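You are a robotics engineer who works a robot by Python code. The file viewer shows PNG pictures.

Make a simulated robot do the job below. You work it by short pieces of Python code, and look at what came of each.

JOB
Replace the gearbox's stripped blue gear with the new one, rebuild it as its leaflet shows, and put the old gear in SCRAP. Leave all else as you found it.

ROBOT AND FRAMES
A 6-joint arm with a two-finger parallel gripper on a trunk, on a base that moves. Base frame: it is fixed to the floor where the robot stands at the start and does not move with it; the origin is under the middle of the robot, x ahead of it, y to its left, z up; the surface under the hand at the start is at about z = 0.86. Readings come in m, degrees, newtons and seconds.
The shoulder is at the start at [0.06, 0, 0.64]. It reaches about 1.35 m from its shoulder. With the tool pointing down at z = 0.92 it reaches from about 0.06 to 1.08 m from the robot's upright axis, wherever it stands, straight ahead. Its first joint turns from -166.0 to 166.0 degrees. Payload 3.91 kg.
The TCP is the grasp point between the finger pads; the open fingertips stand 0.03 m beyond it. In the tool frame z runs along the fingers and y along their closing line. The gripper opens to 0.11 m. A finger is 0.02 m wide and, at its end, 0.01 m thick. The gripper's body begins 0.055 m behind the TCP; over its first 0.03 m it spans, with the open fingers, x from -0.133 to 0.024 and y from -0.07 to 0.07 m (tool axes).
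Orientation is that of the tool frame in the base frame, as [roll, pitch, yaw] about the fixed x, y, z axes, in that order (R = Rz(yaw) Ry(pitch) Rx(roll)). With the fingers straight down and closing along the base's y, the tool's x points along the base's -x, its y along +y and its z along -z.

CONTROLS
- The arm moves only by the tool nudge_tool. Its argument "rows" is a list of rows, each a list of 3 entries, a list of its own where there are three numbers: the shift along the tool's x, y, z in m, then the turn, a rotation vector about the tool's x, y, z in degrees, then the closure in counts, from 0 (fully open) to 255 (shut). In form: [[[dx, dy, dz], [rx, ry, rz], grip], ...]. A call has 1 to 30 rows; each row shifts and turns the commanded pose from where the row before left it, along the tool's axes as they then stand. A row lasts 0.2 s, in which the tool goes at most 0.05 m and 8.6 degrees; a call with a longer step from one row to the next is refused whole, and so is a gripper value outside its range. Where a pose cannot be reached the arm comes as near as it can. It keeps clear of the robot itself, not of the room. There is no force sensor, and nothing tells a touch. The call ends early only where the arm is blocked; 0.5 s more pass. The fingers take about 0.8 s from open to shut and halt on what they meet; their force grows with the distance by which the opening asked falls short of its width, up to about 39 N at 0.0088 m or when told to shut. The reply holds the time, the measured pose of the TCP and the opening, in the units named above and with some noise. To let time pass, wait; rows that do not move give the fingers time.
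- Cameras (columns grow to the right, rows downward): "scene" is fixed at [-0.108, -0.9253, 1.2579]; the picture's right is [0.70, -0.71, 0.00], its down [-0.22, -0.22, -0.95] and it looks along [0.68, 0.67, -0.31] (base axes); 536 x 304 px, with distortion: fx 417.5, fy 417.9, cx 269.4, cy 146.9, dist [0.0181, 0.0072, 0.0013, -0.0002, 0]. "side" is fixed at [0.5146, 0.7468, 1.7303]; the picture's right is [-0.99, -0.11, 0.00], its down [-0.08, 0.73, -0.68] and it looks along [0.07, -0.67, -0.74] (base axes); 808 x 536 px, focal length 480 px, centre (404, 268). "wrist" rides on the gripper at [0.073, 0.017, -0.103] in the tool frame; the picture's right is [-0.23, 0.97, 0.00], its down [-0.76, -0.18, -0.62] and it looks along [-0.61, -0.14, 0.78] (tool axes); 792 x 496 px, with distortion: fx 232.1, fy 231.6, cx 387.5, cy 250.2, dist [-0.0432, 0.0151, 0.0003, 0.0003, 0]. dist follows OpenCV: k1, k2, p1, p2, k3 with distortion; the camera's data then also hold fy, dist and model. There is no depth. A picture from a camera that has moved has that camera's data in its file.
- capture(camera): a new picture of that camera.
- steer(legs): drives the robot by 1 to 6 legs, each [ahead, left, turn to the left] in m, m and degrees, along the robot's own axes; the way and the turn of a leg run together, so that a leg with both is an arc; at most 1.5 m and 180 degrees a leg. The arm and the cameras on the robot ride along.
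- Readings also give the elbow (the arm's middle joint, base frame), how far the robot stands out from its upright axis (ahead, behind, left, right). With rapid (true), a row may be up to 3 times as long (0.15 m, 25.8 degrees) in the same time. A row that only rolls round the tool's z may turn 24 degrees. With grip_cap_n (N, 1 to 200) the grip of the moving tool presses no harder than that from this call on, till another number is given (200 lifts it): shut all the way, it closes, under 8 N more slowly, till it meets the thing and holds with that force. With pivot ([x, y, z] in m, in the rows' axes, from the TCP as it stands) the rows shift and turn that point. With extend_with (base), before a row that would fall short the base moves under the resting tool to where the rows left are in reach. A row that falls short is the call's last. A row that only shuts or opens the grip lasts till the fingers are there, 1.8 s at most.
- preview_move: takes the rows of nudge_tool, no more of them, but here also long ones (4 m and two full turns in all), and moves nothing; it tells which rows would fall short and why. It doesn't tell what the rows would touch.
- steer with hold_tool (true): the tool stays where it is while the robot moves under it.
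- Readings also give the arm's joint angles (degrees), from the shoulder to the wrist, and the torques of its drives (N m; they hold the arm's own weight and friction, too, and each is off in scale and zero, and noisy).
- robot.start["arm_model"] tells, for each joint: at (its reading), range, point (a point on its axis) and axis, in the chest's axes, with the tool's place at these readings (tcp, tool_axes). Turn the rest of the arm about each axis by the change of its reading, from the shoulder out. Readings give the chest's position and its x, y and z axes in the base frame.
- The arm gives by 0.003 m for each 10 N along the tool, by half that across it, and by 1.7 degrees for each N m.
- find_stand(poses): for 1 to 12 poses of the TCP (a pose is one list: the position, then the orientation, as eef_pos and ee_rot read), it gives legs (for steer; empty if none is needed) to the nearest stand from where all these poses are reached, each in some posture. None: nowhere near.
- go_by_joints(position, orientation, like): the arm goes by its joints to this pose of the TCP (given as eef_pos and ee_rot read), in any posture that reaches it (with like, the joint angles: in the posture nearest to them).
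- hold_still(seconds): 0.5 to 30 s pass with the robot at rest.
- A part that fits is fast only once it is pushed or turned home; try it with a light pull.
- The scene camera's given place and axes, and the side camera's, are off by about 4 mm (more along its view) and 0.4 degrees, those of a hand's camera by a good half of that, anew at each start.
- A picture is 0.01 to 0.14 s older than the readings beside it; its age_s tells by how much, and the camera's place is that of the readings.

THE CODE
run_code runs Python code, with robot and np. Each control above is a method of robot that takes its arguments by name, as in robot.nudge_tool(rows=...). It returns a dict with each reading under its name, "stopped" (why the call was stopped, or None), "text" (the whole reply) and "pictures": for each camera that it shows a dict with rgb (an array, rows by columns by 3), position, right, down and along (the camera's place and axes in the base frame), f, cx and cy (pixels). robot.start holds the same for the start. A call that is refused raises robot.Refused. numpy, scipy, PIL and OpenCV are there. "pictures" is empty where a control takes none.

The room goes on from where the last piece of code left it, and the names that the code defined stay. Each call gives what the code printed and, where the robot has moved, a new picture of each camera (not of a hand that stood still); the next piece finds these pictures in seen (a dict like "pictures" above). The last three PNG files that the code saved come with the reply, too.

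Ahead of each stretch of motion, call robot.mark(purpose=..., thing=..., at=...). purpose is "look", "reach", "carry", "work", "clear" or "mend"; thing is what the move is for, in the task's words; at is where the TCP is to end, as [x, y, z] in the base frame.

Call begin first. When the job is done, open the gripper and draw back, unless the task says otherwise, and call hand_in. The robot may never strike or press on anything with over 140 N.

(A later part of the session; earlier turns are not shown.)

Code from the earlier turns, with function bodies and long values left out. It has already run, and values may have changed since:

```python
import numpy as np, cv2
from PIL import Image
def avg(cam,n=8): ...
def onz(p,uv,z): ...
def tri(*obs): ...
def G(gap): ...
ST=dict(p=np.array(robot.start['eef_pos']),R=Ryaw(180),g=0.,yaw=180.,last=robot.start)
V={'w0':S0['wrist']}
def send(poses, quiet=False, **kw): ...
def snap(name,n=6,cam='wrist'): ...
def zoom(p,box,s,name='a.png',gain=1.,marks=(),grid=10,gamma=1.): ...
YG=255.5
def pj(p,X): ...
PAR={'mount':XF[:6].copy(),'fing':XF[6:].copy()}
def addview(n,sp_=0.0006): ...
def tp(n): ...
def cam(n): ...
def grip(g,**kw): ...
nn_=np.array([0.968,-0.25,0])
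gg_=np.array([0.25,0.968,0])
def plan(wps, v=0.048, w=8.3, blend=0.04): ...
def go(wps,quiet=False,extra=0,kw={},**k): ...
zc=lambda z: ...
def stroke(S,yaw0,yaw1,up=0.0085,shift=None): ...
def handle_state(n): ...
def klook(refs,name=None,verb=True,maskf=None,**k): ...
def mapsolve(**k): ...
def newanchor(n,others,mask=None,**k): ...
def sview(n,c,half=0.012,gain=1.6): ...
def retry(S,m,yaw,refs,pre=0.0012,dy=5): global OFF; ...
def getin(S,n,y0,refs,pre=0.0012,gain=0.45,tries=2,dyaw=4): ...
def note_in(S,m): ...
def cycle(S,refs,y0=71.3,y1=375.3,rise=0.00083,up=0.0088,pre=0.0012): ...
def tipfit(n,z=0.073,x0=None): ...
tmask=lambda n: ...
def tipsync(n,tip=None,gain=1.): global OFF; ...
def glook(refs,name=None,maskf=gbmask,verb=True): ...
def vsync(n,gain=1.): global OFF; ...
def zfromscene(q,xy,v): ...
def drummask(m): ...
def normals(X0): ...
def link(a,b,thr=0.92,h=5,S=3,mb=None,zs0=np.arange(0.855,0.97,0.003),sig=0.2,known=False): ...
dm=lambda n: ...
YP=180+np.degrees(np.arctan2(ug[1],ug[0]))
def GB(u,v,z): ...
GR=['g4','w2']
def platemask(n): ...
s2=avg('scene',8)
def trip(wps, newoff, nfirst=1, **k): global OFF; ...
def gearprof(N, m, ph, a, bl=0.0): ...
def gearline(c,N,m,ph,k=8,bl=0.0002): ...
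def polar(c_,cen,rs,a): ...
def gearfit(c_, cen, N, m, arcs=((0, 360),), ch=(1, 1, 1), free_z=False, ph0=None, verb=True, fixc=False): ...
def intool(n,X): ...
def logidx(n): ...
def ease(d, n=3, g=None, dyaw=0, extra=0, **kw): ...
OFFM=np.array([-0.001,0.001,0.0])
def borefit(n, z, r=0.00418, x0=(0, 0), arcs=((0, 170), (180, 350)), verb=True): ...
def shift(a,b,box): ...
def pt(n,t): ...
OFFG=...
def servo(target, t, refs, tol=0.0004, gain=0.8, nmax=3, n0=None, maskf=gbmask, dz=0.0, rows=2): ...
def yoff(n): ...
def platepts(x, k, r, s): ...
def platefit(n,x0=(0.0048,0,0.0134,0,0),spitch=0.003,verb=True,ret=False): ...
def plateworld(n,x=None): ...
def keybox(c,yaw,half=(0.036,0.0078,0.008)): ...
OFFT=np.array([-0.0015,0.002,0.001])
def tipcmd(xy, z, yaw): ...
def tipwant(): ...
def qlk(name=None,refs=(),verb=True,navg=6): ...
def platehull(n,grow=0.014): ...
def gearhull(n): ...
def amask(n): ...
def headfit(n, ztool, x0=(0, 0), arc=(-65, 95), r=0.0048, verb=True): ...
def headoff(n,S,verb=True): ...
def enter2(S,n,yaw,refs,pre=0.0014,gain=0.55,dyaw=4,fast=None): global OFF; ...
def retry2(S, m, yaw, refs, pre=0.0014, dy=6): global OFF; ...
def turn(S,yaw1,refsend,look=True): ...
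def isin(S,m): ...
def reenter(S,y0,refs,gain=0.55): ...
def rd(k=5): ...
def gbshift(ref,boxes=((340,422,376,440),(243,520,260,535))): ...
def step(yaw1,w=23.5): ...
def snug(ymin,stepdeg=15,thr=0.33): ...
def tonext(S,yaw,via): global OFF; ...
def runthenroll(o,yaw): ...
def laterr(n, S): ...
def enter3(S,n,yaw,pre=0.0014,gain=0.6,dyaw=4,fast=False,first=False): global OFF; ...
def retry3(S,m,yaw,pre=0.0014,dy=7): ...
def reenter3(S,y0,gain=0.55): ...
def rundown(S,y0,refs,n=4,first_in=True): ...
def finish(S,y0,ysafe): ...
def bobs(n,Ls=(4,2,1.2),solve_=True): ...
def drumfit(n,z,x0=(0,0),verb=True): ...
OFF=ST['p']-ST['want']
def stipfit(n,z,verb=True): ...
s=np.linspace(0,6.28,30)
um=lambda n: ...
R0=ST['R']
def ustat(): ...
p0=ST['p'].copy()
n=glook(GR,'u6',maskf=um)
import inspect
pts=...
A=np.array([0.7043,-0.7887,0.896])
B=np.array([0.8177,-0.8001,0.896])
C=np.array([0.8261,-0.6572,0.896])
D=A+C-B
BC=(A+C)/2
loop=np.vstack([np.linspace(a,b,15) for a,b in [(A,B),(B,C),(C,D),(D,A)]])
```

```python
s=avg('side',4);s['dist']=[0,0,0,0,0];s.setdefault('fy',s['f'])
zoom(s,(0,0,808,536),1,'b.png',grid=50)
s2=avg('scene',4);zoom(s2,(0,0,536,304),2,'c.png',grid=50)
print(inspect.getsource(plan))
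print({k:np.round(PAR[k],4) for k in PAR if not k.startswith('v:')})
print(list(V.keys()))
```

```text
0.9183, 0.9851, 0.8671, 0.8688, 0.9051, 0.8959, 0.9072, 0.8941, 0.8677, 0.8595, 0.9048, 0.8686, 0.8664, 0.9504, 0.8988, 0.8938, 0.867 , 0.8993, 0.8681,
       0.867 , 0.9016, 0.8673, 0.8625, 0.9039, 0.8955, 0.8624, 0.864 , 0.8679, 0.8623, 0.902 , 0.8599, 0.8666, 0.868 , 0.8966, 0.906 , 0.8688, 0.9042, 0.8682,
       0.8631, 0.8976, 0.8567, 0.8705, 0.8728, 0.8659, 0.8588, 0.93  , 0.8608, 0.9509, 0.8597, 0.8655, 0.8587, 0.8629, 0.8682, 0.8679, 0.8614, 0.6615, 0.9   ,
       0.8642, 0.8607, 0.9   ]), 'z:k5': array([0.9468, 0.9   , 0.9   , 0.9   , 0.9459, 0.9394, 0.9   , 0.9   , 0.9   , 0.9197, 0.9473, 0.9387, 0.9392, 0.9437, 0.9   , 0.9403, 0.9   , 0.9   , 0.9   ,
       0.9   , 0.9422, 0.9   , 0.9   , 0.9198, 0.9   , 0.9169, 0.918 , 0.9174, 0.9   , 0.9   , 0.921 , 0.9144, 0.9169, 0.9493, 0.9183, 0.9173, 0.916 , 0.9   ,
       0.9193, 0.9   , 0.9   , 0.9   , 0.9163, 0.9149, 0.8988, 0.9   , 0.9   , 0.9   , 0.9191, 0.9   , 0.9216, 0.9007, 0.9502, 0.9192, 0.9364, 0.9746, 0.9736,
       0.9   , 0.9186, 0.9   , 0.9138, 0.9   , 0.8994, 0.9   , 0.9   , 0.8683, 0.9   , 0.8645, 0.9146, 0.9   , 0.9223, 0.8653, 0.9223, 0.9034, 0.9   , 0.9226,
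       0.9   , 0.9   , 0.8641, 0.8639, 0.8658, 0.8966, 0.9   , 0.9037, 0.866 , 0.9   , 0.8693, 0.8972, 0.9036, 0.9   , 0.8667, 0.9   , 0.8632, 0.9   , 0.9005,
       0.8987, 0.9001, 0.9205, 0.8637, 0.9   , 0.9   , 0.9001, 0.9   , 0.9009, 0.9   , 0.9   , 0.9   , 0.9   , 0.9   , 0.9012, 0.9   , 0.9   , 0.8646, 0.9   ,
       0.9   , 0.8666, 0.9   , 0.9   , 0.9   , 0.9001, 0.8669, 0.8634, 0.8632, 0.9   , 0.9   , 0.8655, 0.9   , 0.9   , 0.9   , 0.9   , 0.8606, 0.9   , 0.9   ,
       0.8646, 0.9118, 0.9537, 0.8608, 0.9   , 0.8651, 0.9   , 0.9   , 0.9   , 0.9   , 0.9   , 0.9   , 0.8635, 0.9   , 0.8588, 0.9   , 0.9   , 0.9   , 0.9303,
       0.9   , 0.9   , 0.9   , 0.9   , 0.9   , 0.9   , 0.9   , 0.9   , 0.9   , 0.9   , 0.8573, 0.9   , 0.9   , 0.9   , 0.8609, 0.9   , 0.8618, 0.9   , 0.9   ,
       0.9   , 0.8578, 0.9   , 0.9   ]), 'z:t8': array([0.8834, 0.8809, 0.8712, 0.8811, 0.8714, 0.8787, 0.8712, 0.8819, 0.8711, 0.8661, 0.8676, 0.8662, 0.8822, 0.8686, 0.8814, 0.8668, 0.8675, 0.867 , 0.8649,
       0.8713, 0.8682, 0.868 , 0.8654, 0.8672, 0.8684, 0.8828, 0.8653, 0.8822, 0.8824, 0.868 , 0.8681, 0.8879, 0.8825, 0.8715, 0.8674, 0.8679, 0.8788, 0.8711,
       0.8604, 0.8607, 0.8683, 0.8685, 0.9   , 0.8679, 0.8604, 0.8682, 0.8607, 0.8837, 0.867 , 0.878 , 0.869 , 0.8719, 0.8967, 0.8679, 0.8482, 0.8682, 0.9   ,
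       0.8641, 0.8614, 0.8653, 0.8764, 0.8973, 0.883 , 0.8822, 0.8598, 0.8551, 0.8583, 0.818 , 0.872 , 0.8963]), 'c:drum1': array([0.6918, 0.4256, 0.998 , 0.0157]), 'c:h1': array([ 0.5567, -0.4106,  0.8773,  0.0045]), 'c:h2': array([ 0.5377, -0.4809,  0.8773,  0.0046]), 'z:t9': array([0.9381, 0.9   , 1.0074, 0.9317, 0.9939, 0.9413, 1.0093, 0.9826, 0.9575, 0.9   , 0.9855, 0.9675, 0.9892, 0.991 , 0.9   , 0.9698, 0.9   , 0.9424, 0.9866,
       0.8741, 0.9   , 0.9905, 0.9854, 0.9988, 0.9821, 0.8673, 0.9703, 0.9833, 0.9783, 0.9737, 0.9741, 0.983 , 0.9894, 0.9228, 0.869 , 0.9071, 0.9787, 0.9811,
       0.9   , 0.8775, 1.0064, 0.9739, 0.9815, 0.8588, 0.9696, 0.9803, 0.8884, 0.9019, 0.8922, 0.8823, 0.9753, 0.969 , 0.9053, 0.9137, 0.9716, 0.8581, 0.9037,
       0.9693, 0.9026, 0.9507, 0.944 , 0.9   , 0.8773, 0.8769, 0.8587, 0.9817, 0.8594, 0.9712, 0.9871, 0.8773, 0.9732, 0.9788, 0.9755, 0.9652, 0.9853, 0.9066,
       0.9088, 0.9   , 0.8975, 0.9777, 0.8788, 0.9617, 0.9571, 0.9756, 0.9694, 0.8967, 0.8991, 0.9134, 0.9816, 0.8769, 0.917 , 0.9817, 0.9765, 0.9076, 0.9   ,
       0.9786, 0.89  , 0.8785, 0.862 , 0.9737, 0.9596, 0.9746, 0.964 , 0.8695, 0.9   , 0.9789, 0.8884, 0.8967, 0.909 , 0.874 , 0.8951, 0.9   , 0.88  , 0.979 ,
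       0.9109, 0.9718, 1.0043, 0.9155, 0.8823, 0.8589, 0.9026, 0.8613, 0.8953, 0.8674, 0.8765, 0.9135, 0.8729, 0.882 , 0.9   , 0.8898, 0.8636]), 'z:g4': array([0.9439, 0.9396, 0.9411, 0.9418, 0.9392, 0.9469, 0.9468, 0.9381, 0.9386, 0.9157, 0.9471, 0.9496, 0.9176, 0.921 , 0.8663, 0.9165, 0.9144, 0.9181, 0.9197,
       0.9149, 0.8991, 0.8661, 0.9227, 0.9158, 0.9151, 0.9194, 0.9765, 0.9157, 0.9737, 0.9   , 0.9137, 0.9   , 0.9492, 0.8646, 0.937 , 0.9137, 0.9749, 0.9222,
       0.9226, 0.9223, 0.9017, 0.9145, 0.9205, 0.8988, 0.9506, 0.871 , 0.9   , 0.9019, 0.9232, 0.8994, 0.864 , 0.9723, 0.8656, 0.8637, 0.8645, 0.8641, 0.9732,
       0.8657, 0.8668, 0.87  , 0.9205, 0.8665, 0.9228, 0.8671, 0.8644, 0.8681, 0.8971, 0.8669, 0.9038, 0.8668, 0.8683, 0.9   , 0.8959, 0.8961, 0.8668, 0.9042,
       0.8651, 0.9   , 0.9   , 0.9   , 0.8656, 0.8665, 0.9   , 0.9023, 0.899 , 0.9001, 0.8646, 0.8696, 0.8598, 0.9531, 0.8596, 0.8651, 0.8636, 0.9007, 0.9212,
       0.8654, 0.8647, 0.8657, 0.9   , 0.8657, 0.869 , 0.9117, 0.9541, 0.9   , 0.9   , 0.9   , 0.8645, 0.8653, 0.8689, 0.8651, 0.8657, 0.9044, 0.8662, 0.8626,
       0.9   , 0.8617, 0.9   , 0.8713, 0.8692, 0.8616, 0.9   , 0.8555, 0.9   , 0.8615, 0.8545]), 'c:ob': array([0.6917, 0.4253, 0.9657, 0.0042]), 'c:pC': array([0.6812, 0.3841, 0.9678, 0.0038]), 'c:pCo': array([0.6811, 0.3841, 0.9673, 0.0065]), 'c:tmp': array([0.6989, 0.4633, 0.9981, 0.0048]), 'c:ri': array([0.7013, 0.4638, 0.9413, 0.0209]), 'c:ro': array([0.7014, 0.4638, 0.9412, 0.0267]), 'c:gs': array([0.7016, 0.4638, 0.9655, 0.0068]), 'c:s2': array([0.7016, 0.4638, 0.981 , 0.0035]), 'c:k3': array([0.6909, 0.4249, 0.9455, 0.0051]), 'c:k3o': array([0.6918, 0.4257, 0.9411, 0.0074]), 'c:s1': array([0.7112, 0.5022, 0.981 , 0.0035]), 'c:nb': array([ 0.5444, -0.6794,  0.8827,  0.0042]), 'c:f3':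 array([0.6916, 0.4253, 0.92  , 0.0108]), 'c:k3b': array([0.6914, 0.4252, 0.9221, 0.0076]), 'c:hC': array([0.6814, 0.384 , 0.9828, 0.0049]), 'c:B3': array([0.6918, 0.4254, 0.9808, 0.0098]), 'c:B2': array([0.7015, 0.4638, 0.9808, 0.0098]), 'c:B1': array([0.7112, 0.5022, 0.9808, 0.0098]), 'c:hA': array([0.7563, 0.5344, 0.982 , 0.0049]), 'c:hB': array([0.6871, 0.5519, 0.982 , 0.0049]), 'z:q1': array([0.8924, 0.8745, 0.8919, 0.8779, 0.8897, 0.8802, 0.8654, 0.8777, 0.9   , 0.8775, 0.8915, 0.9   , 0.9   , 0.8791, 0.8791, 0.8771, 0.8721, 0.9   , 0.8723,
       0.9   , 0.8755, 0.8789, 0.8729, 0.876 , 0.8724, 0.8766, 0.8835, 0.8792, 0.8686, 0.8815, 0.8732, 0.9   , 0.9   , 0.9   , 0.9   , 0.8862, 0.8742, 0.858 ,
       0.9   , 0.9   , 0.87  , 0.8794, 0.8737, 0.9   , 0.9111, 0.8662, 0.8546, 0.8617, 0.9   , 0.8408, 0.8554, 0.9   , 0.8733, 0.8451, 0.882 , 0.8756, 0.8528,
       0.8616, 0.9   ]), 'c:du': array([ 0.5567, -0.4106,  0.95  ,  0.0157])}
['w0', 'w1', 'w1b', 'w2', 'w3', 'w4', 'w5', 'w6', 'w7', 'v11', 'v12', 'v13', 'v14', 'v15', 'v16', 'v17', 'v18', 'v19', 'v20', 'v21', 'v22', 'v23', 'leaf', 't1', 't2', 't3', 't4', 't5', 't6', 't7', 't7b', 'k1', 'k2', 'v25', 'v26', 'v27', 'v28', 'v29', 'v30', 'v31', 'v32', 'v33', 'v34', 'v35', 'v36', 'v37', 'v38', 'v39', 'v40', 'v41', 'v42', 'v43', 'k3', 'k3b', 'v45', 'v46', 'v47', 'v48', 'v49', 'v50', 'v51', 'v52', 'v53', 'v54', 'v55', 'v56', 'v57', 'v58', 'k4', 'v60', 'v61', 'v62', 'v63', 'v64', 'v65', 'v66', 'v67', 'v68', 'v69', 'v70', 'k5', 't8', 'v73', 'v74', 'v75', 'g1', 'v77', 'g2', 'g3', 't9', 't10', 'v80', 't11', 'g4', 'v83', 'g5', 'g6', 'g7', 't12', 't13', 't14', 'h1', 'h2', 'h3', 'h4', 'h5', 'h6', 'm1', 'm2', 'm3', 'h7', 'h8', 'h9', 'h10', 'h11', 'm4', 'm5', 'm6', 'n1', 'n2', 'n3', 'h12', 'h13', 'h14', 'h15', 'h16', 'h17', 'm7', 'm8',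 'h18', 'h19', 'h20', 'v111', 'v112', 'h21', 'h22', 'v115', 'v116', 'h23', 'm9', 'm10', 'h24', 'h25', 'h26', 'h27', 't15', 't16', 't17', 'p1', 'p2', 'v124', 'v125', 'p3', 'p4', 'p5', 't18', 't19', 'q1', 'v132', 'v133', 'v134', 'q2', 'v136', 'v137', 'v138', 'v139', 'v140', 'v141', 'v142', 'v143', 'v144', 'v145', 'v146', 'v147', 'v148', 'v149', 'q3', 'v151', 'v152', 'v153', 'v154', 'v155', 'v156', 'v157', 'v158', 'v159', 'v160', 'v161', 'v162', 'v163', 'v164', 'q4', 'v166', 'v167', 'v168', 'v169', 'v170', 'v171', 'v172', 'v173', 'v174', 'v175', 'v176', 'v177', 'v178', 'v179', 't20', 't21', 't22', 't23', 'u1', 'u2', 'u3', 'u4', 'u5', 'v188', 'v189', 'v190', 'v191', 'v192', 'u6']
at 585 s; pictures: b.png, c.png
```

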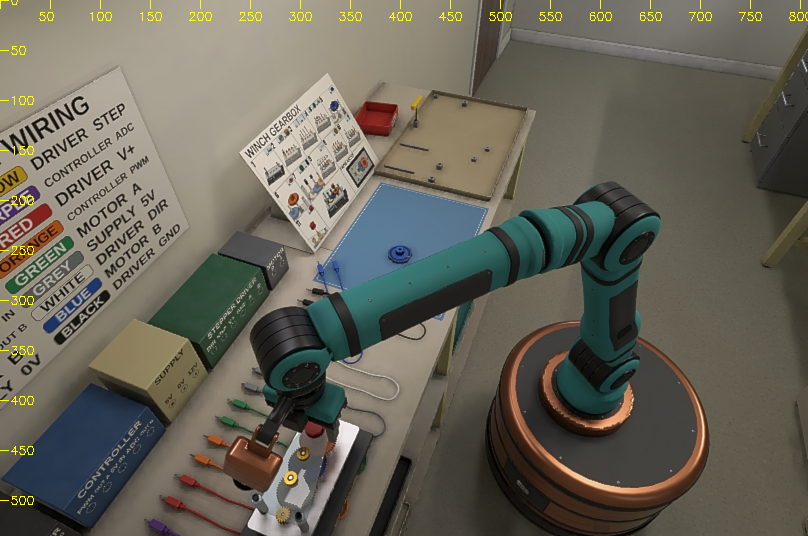

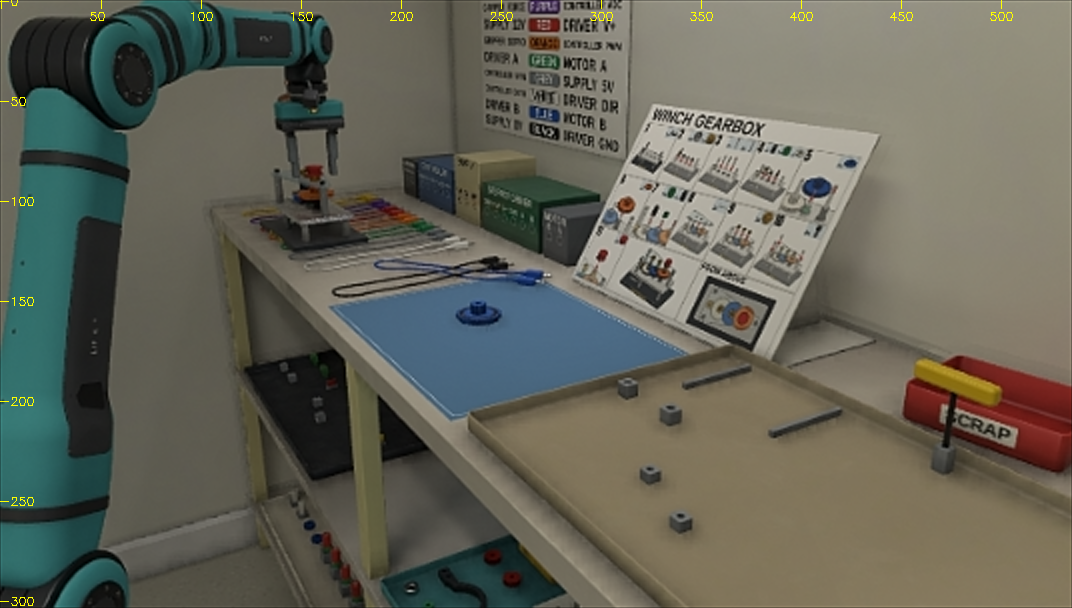

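```python
print({k:np.round(PAR[k],4).tolist() for k in PAR if k.startswith('c:')})
for n in ['m1','m2','m3','m4','m5','m6','m7','m8','m9','m10']:
    print(n,np.round(tp(n)[0],4),V[n]['gap'],V[n]['rot'])
OG=np.array([0.615,-0.1025,0.881])
th=np.linspace(0,6.283,40)
ring=lambda c,r,z:np.c_[c[0]+r*np.cos(th),c[1]+r*np.sin(th),np.full(40,z)]
uv=pj(cam('m9'),OG);print(uv)
zoom(V['m9'],(uv[0]-70,uv[1]-60,uv[0]+70,uv[1]+60),6,'a.png',marks=[(pj(cam('m9'),ring(OG,0.0042,0.881)),(0,255,0)),(pj(cam('m9'),ring(OG,0.03,0.868)),(255,0,255))]);
```

```text
{'c:drum': [0.6905, 0.4262, 0.9979, 0.0158], 'c:b2': [0.7006, 0.4643, 0.9807, 0.0098], 'c:b1': [0.7108, 0.5027, 0.9807, 0.0098], 'c:sC': [0.6795, 0.385, 0.9785, 0.0048], 'c:sA': [0.7556, 0.5335, 0.9785, 0.0048], 'c:sB': [0.6869, 0.5515, 0.9785, 0.0048], 'c:b3': [0.6902, 0.4262, 0.9807, 0.0098], 'c:hK': [0.6311, -0.7129, 0.8842, 0.0033], 'c:sC1': [0.6815, 0.3841, 0.9779, 0.0049], 'c:sA1': [0.756, 0.5342, 0.9782, 0.0049], 'c:sB1': [0.687, 0.5518, 0.9782, 0.0048], 'c:drum1': [0.6918, 0.4256, 0.998, 0.0157], 'c:h1': [0.5567, -0.4106, 0.8773, 0.0045], 'c:h2': [0.5377, -0.4809, 0.8773, 0.0046], 'c:ob': [0.6917, 0.4253, 0.9657, 0.0042], 'c:pC': [0.6812, 0.3841, 0.9678, 0.0038], 'c:pCo': [0.6811, 0.3841, 0.9673, 0.0065], 'c:tmp': [0.6989, 0.4633, 0.9981, 0.0048], 'c:ri': [0.7013, 0.4638, 0.9413, 0.0209], 'c:ro': [0.7014, 0.4638, 0.9412, 0.0267], 'c:gs': [0.7016, 0.4638, 0.9655, 0.0068], 'c:s2': [0.7016, 0.4638, 0.981, 0.0035], 'c:k3': [0.6909, 0.4249, 0.9455, 0.0051], 'c:k3o': [0.6918, 0.4257, 0.9411, 0.0074], 'c:s1': [0.7112, 0.5022, 0.981, 0.0035], 'c:nb': [0.5444, -0.6794, 0.8827, 0.0042], 'c:f3': [0.6916, 0.4253, 0.92, 0.0108], 'c:k3b': [0.6914, 0.4252, 0.9221, 0.0076], 'c:hC': [0.6814, 0.384, 0.9828, 0.0049], 'c:B3': [0.6918, 0.4254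, 0.9808, 0.0098], 'c:B2': [0.7015, 0.4638, 0.9808, 0.0098], 'c:B1': [0.7112, 0.5022, 0.9808, 0.0098], 'c:hA': [0.7563, 0.5344, 0.982, 0.0049], 'c:hB': [0.6871, 0.5519, 0.982, 0.0049], 'c:du': [0.5567, -0.4106, 0.95, 0.0157]}
m1 [ 0.6383 -0.0098  0.8978] 0.0563 [179.9, -0.1, -103.8]
m2 [ 0.638  -0.0104  0.891 ] 0.0563 [179.8, -0.1, -103.8]
m3 [ 0.638  -0.0091  0.8906] 0.0762 [179.8, -0.2, -103.8]
m4 [ 0.6132 -0.102   0.9038] 0.0179 [179.9, -0.3, -104.0]
m5 [ 0.6135 -0.1015  0.8992] 0.0179 [179.9, -0.4, -103.9]
m6 [ 0.6151 -0.1015  0.8979] 0.0397 [179.7, 0.0, -103.8]
m7 [ 0.6365 -0.0099  0.9033] 0.0343 [179.6, -0.2, -102.1]
m8 [ 0.6369 -0.0098  0.9026] 0.018 [179.8, 0.1, -102.1]
m9 [ 0.615  -0.1026  0.915 ] 0.0302 [179.6, -0.3, -104.2]
m10 [ 0.6148 -0.1029  0.9147] 0.0138 [179.7, 0.0, -104.1]
[382.7203 212.4562]
at 585 s; pictures: a.png
```

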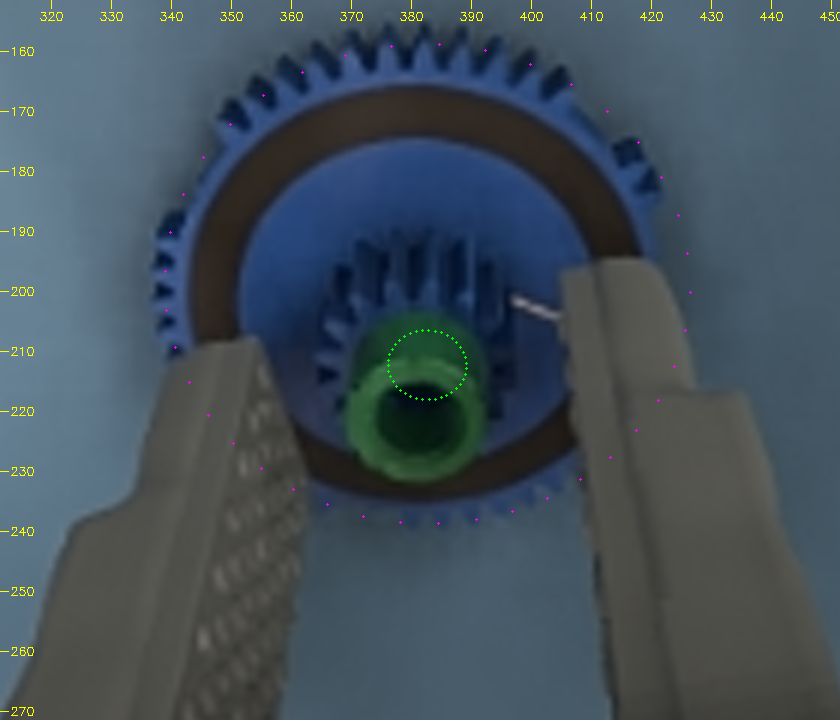

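```python
ST['want']=tp('u6')[0];OFF=ST['p']-ST['want']
p0=ST['want'].copy()
gg3=np.array(gg_,float);nn3=np.array(nn_,float)
e=np.r_[p0[:2],1.075]-0.03*gg3
robot.mark(purpose='clear',thing='gearbox drum',at=[float(x) for x in e])
r=go([(np.r_[p0[:2],1.065],YG,None,0.025),(e,YG,None,0.03)],blend=0.012)
snap('f1',6);addview('f1')
zoom(V['f1'],(250,100,550,340),3,'a.png',gain=1.2,grid=20)
s=avg('side',6);zoom(s,(230,385,390,536),6,'b.png',gain=1.2,grid=20);
```

```text
n 5 t 586.6 pos [ 684.7  395.  1073.9] miss [ 0.4 -0.2 -1.1] rot [-0.09  0.02 -0.18] gap 0.0567 j7 -43.1 tq [1.44, -35.39, 0.12, -27.95, -0.12, -0.34, 0.28]
at 587 s; pictures: scene, wrist, side, a.png, b.png
```

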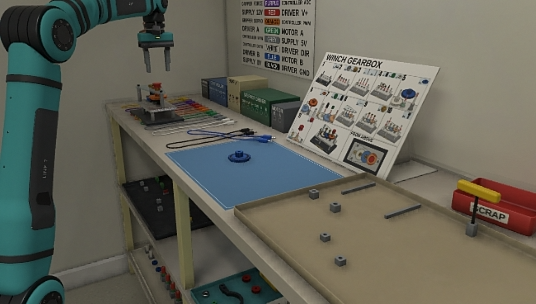

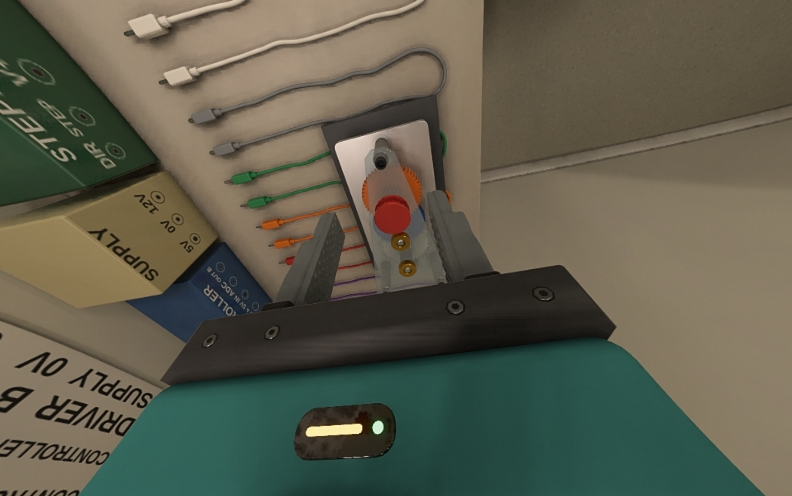

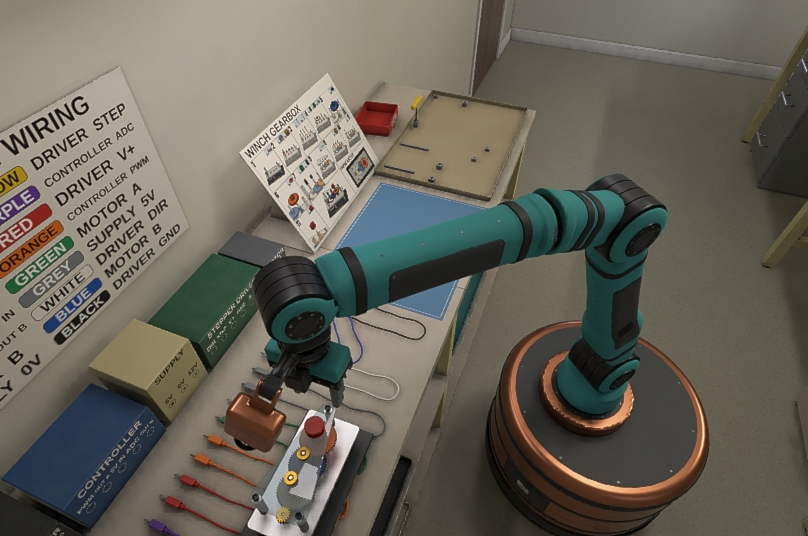

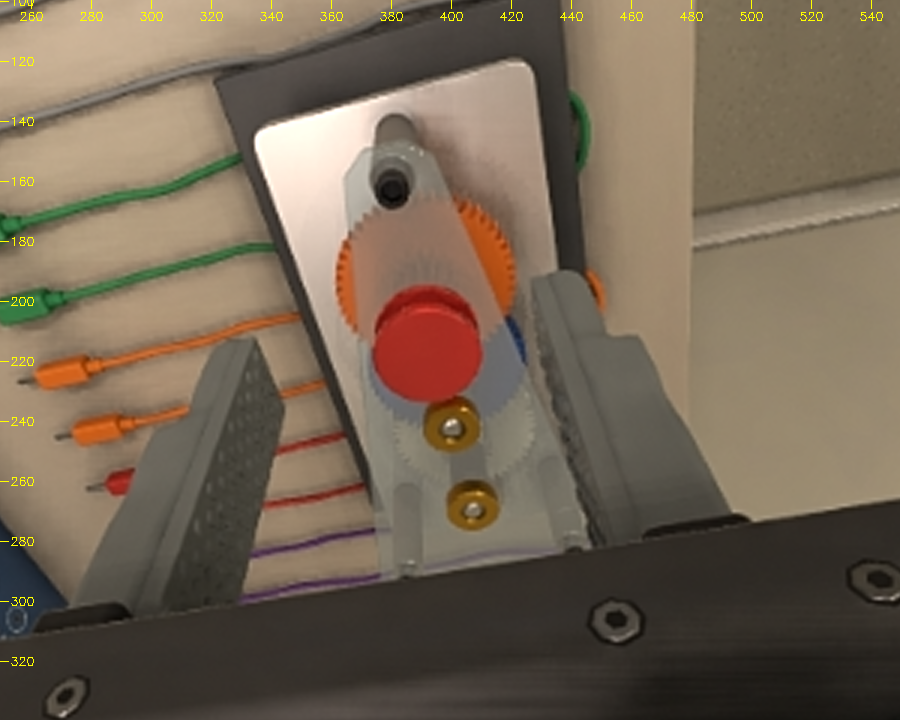

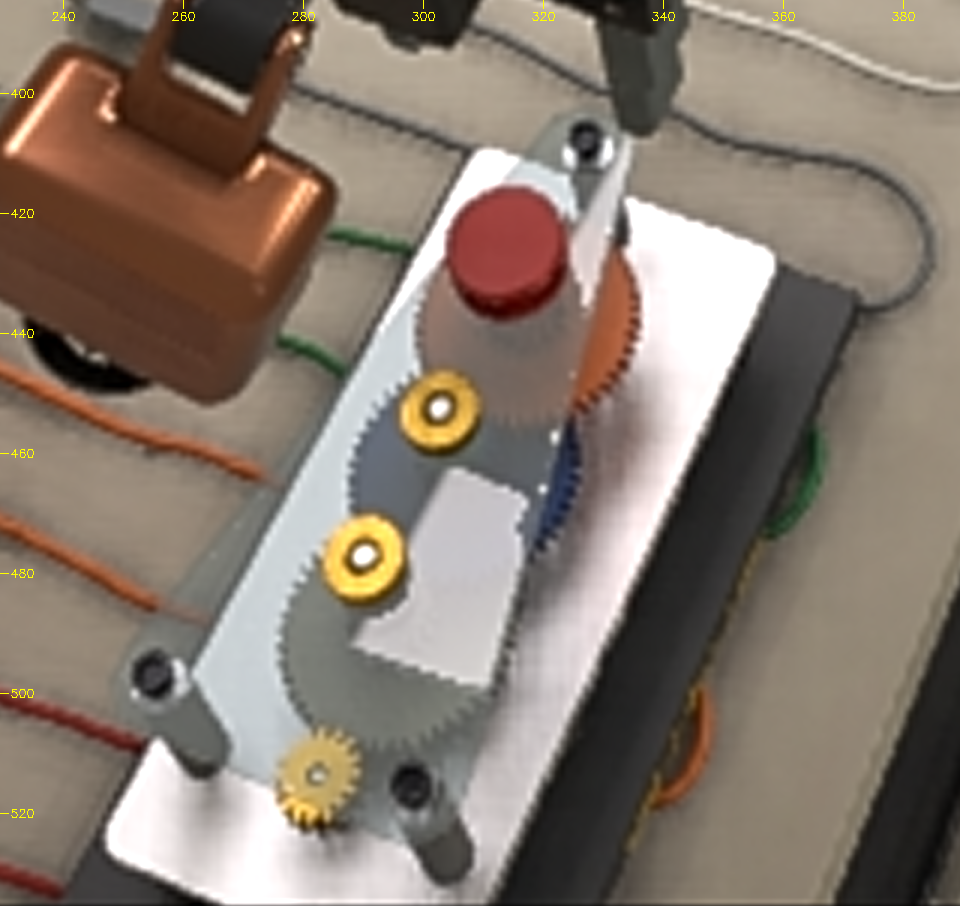

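```python
OG=np.array([0.615,-0.1033])
robot.mark(purpose='reach',thing='old blue gear',at=[0.615,-0.1033,0.902])
p0=ST['want'].copy()
r=trip([(p0-0.06*gg3,YG,None),(np.r_[OG,0.985],YP,G(0.036)),(np.r_[OG,0.925],YP,G(0.036),0.025)],OFFM,blend=0.04)
snap('m11',6);addview('m11');print(tp('m11')[0])
uv=pj(cam('m11'),np.r_[OG,0.881])
zoom(V['m11'],(uv[0]-70,uv[1]-60,uv[0]+70,uv[1]+60),6,'a.png',gain=1.3,marks=[(pj(cam('m11'),ring(OG,0.0042,0.881)),(0,255,0)),(pj(cam('m11'),ring(OG,0.03,0.868)),(255,0,255))]);
```

```text
t 590.6 pos [0.6124, -0.1065, 0.925] want [ 0.615  -0.1033  0.925 ] gap 0.0364 stopped None tq [1.73, -20.42, -0.26, -27.9, -0.07, -0.25, 0.35]
[ 0.6128 -0.1062  0.925 ]
at 591 s; pictures: scene, wrist, side, a.png
```

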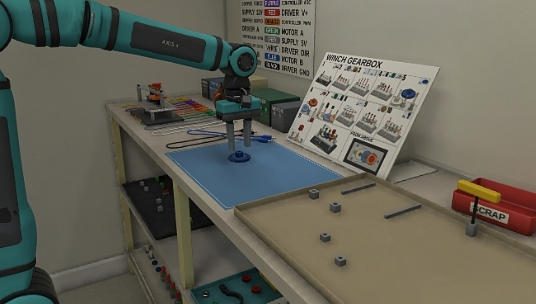

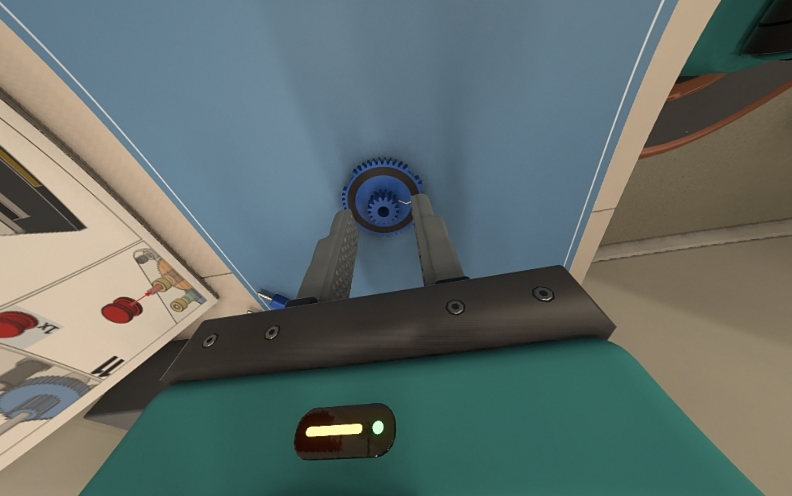

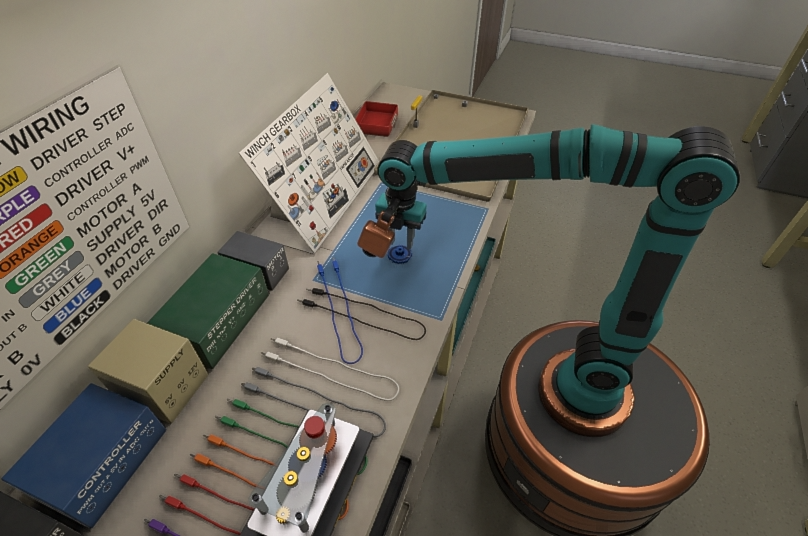

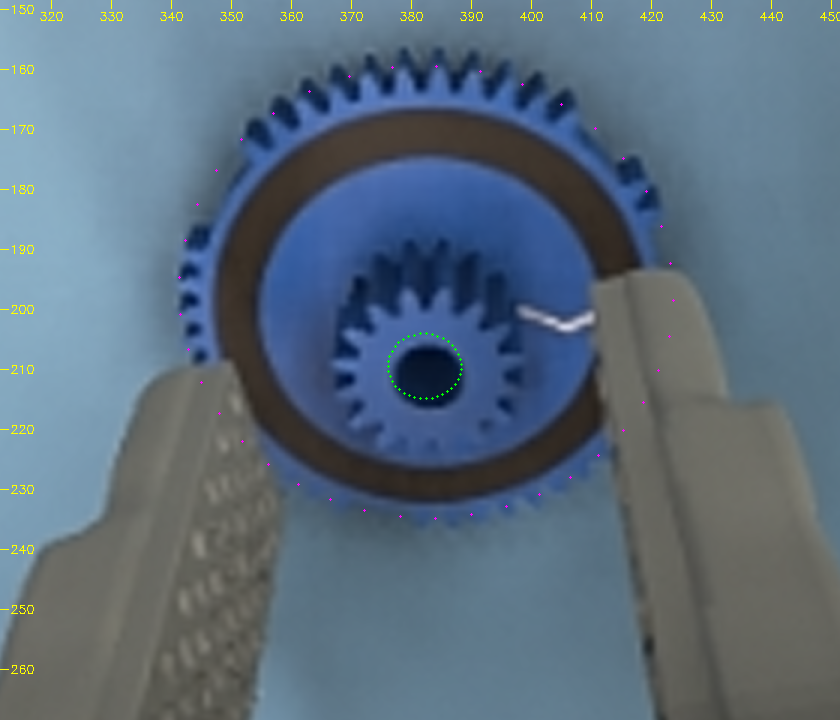

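```python
c=onz(cam('m11'),(383,211.3),0.8825);print(c)
ST['want']=tp('m11')[0];OFF=ST['p']-ST['want'];print(OFF)
r=go([(np.r_[c[:2],0.913],YP,None,0.012),(np.r_[c[:2],0.9025],YP,None,0.010)],blend=0.005)
grip(255,grip_cap_n=30)
snap('m12',4);addview('m12');print(tp('m12')[0])
zoom(V['m12'],(310,140,460,270),6,'a.png',gain=1.3);
# preview of the carry
TB=np.array([0.7652,-0.7229])-0.012*nn3[:2]+0.012*gg3[:2];print(TB,TB@nn3[:2],TB@gg3[:2])
def pv(pts):
    rows=[];p,R=ST['p'],ST['R']
    for q in pts:
        q=np.array(q);rows.append([[float(v) for v in R.T@(q-p)],[0,0,0],255]);p=q
    return robot.preview_move(rows=rows)['text']
print(pv([np.r_[c[:2],1.0],[0.60,-0.45,1.04],np.r_[TB,1.03],np.r_[TB,0.905]]))
```

```text
[ 0.6148 -0.1027  0.8825]
[ 0.0012  0.0039 -0.    ]
n 4 t 591.8 pos [ 615.5 -103.4  901.7] miss [ 0.8 -0.8 -0.8] rot [-0.13 -0.1   0.02] gap 0.0364 j7 -86.4 tq [1.08, -20.27, -0.6, -27.51, 0.17, -0.33, 0.35]
grip 255 gap 0.0177 t 593.0 [0.616, -0.1023, 0.902] [2.77, -20.1, 0.17, -26.87, 0.04, -0.04, 0.28]
[ 0.6161 -0.1024  0.9019]
[ 0.7566 -0.7083] 0.909444312 -0.496472912
would fall short: row 3 (row 3: joint 5 at its end (1 is at the shoulder); short by 0.018 m and 0.0 degrees; another posture of the arm reaches the last pose; with extend_with the robot looks for a place from which the rows are in reach)
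at 593 s; pictures: scene, wrist, side, a.png
```

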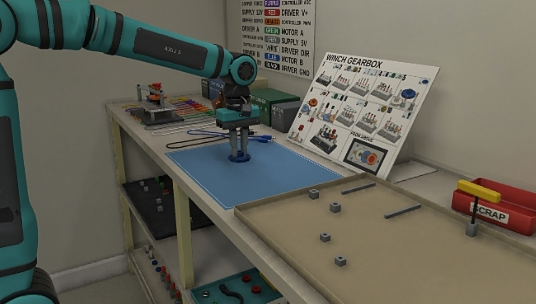

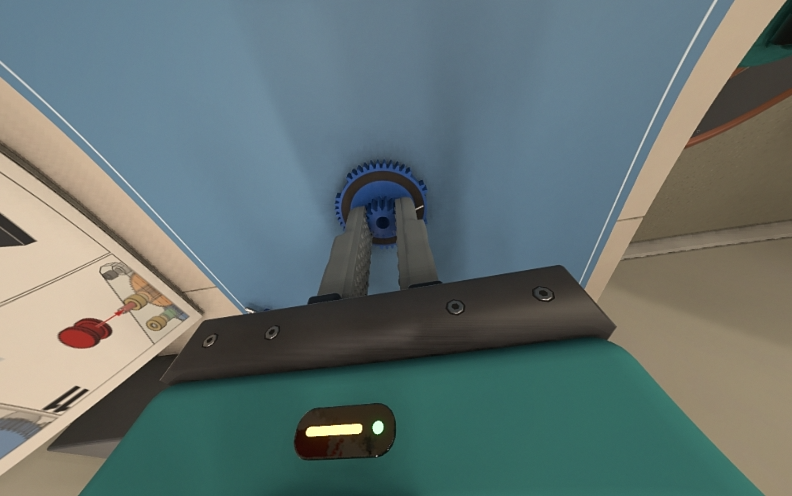

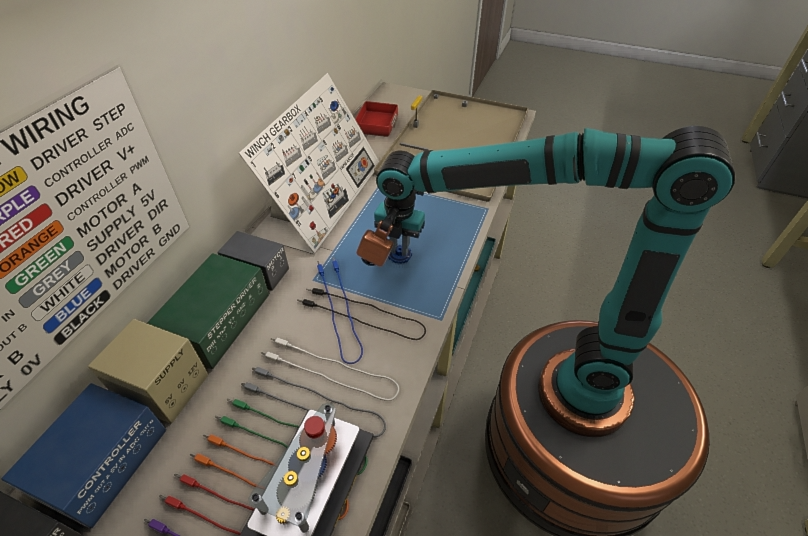

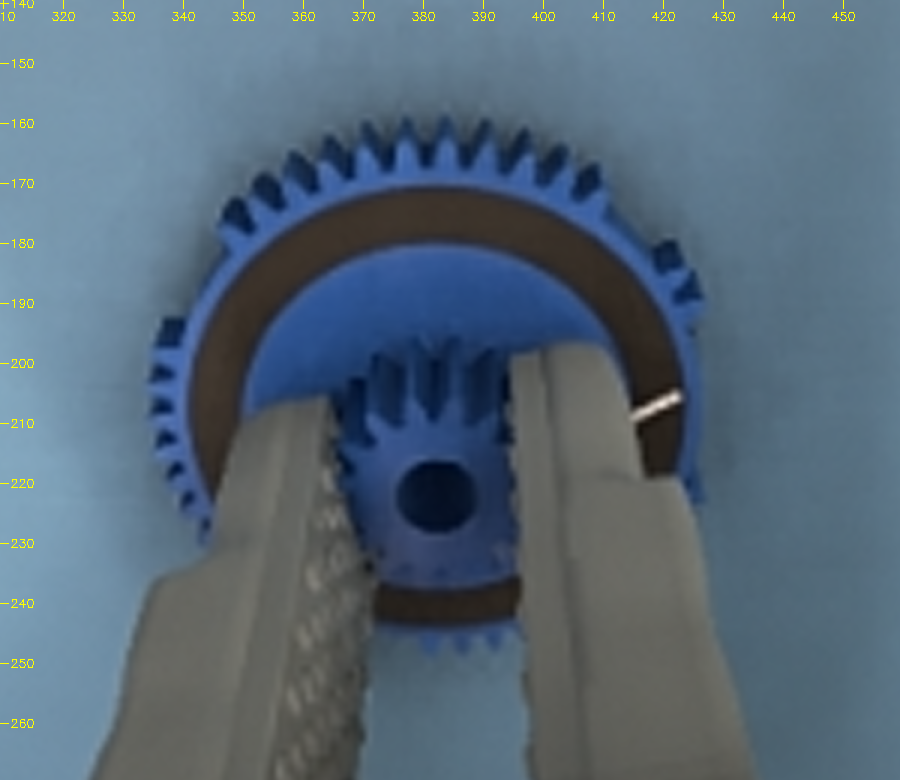

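```python
sd=seen['side'];sc=seen['scene']
sd=dict(sd);sd['dist']=[0,0,0,0,0];sd.setdefault('fy',sd['f'])
for nm,a,b in [('top -g',(329,73),(440,66.5)),('top +g',(240,150),(326.5,52))]:
    X,e=tri((sd,a),(sc,b));print(nm,np.round(X,3),e,'g',X@gg3,'n',X@nn3)
X=onz(sd,(379,168),0.86);print('bottom -g',X,X@gg3,X@nn3)
gn=lambda g,n,z:np.r_[(g*gg3+n*nn3)[:2]/(gg3@gg3),z]
print(c@gg3,c@nn3)
for z in [1.0,0.99,0.98,0.97,0.96]:
    print(z,pv([np.r_[c[:2],0.97],gn(-0.30,0.75,1.0),gn(-0.42,0.87,z),np.r_[TB,z],np.r_[TB,0.905]])[:130])
```

```text
top -g [ 0.863 -0.518  1.126] [0.0052, 0.0052] g -0.2860467165692393 n 0.9648997805681626
top +g [ 0.971 -0.114  1.129] [0.0011, 0.0011] g 0.1326286058915054 n 0.968764758371961
bottom -g [ 0.7233 -0.4548  0.86  ] -0.25944004537916393 0.8138375119319542
0.05431845867330977 0.6207581716504202
1.0 every row is in reach
0.99 every row is in reach
0.98 every row is in reach
0.97 every row is in reach
0.96 every row is in reach
at 593 s; pictures: scene, wrist, side
```

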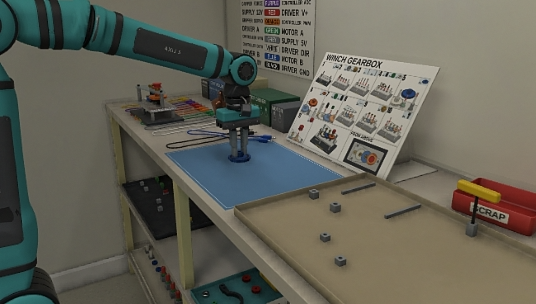

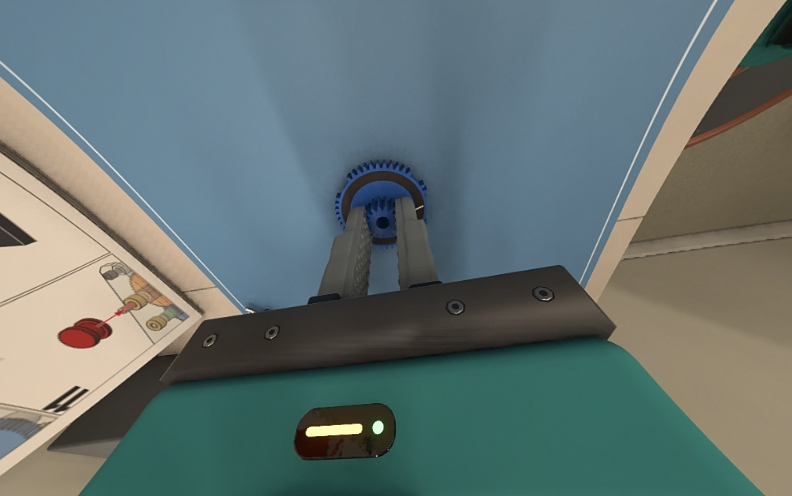

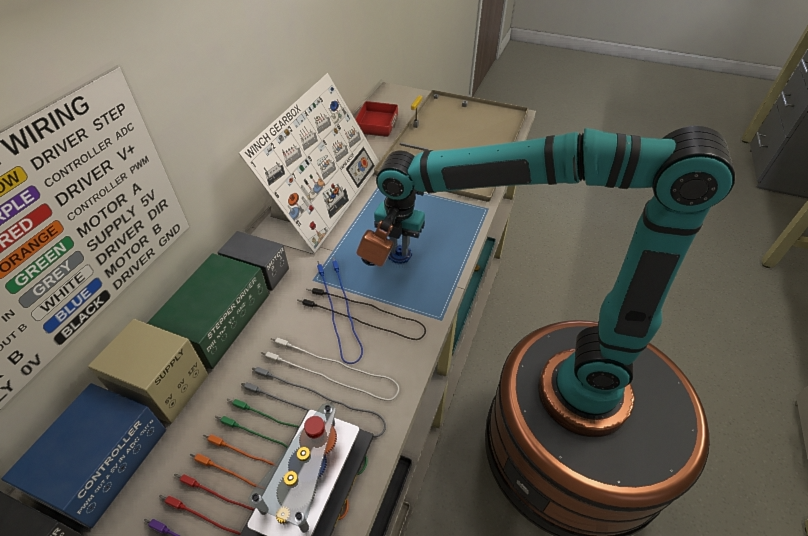

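```python
TB=np.array([0.7652,-0.7229])-0.010*nn3[:2]+0.006*gg3[:2]
W=[np.r_[c[:2],0.955],gn(-0.36,0.72,1.015),gn(-0.48,0.825,1.015),np.r_[TB,0.98],np.r_[TB,0.95]]
t=pv(W+[np.r_[TB,0.903]]);print(t)
if t.startswith('every'):
    robot.mark(purpose='carry',thing='old blue gear to SCRAP',at=[float(TB[0]),float(TB[1]),0.906])
    r=trip([(W[0],YP,None,0.03),(W[1],YP,None),(W[2],YP,None,0.04),(W[3],YP,None,0.03),(W[4],YP,None,0.02)],OFFT,blend=0.04)
    snap('s1',6);addview('s1');print(tp('s1')[0],r['joint angles'])
    zoom(V['s1'],(230,60,560,300),3,'a.png',gain=1.3,grid=20,marks=[(pj(cam('s1'),loop),(0,255,0)),(pj(cam('s1'),ring(tp('s1')[0],0.03,0.864)),(255,0,255))])
```

```text
every row is in reach
t 597.6 pos [0.7551, -0.7144, 0.9503] want [ 0.757  -0.7146  0.95  ] gap 0.0177 stopped None tq [2.71, -60.3, 0.45, -27.14, 0.06, -0.11, 0.26]
[ 0.7559 -0.7139  0.9509] [45.8, 46.5, 0.0, 32.6, 0.0, 100.6, -121.8]
at 598 s; pictures: scene, wrist, side, a.png
```

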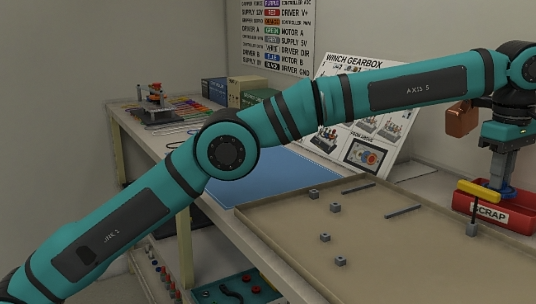

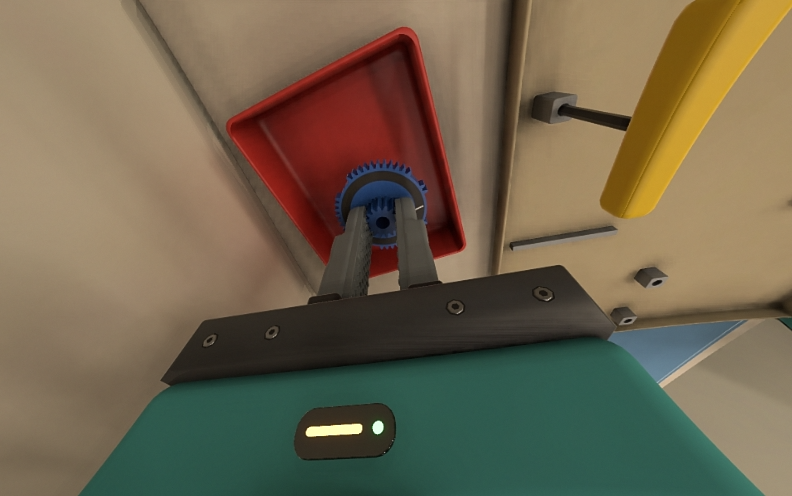

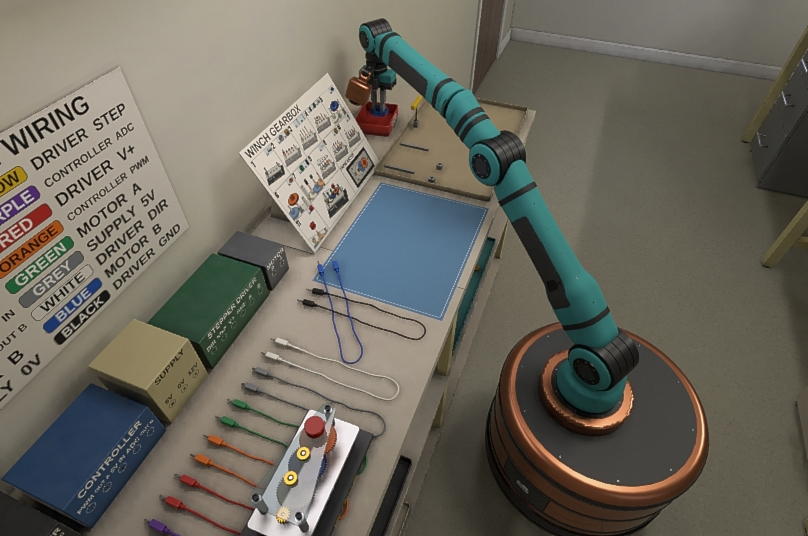

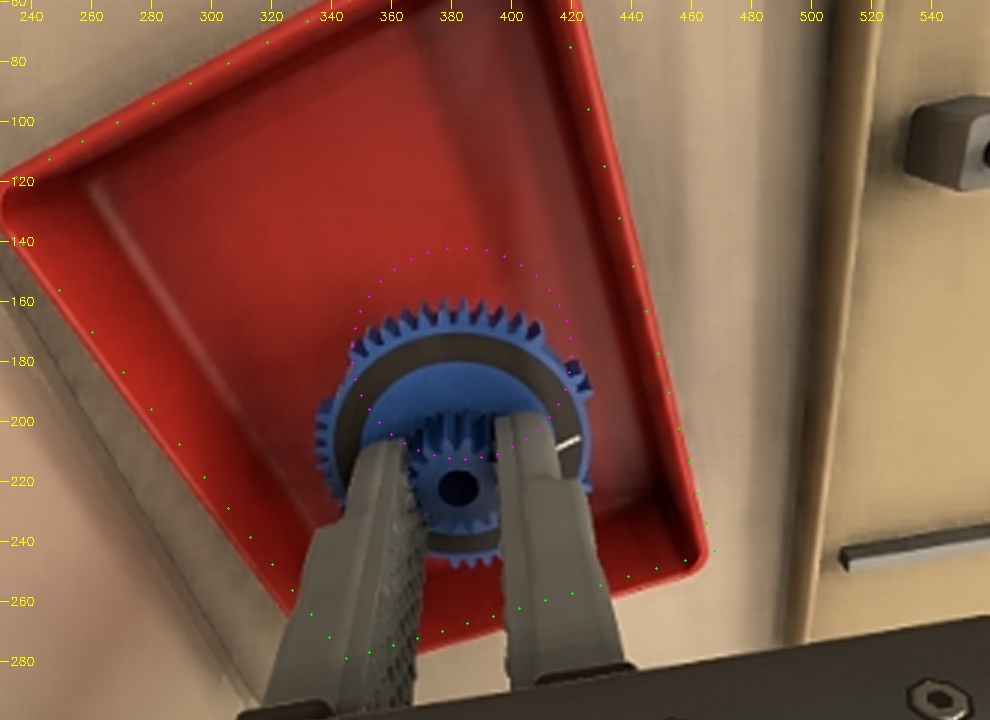

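```python
p=tp('s1')[0];ST['want']=p.copy();OFF=ST['p']-p
T=p[:2]+0.003*nn3[:2]
r=go([(np.r_[T,0.913],YP,None,0.018),(np.r_[T,0.9045],YP,None,0.005)],blend=0.004)
snap('s2',6);addview('s2');print(tp('s2')[0])
for nm,obs in [('floor corner',[('s1',(260,120)),('t20',(178,187)),('t3',(194,174))])]:
    print(nm,tri(*[(cam(a),b) for a,b in obs]))
zoom(V['s2'],(300,130,470,280),6,'a.png',gain=1.3);
```

```text
n 5 t 598.8 pos [ 758.5 -716.2  905. ] miss [-0.4 -1.5  0.5] rot [-0.02  0.12  0.06] gap 0.0177 j7 -121.7 tq [2.76, -55.86, -0.97, -24.21, -0.1, 0.08, 0.29]
[ 0.7585 -0.7162  0.905 ]
floor corner (array([ 0.815 , -0.7952,  0.8605]), [0.0003, 0.0008, 0.0006])
at 599 s; pictures: scene, wrist, side, a.png
```

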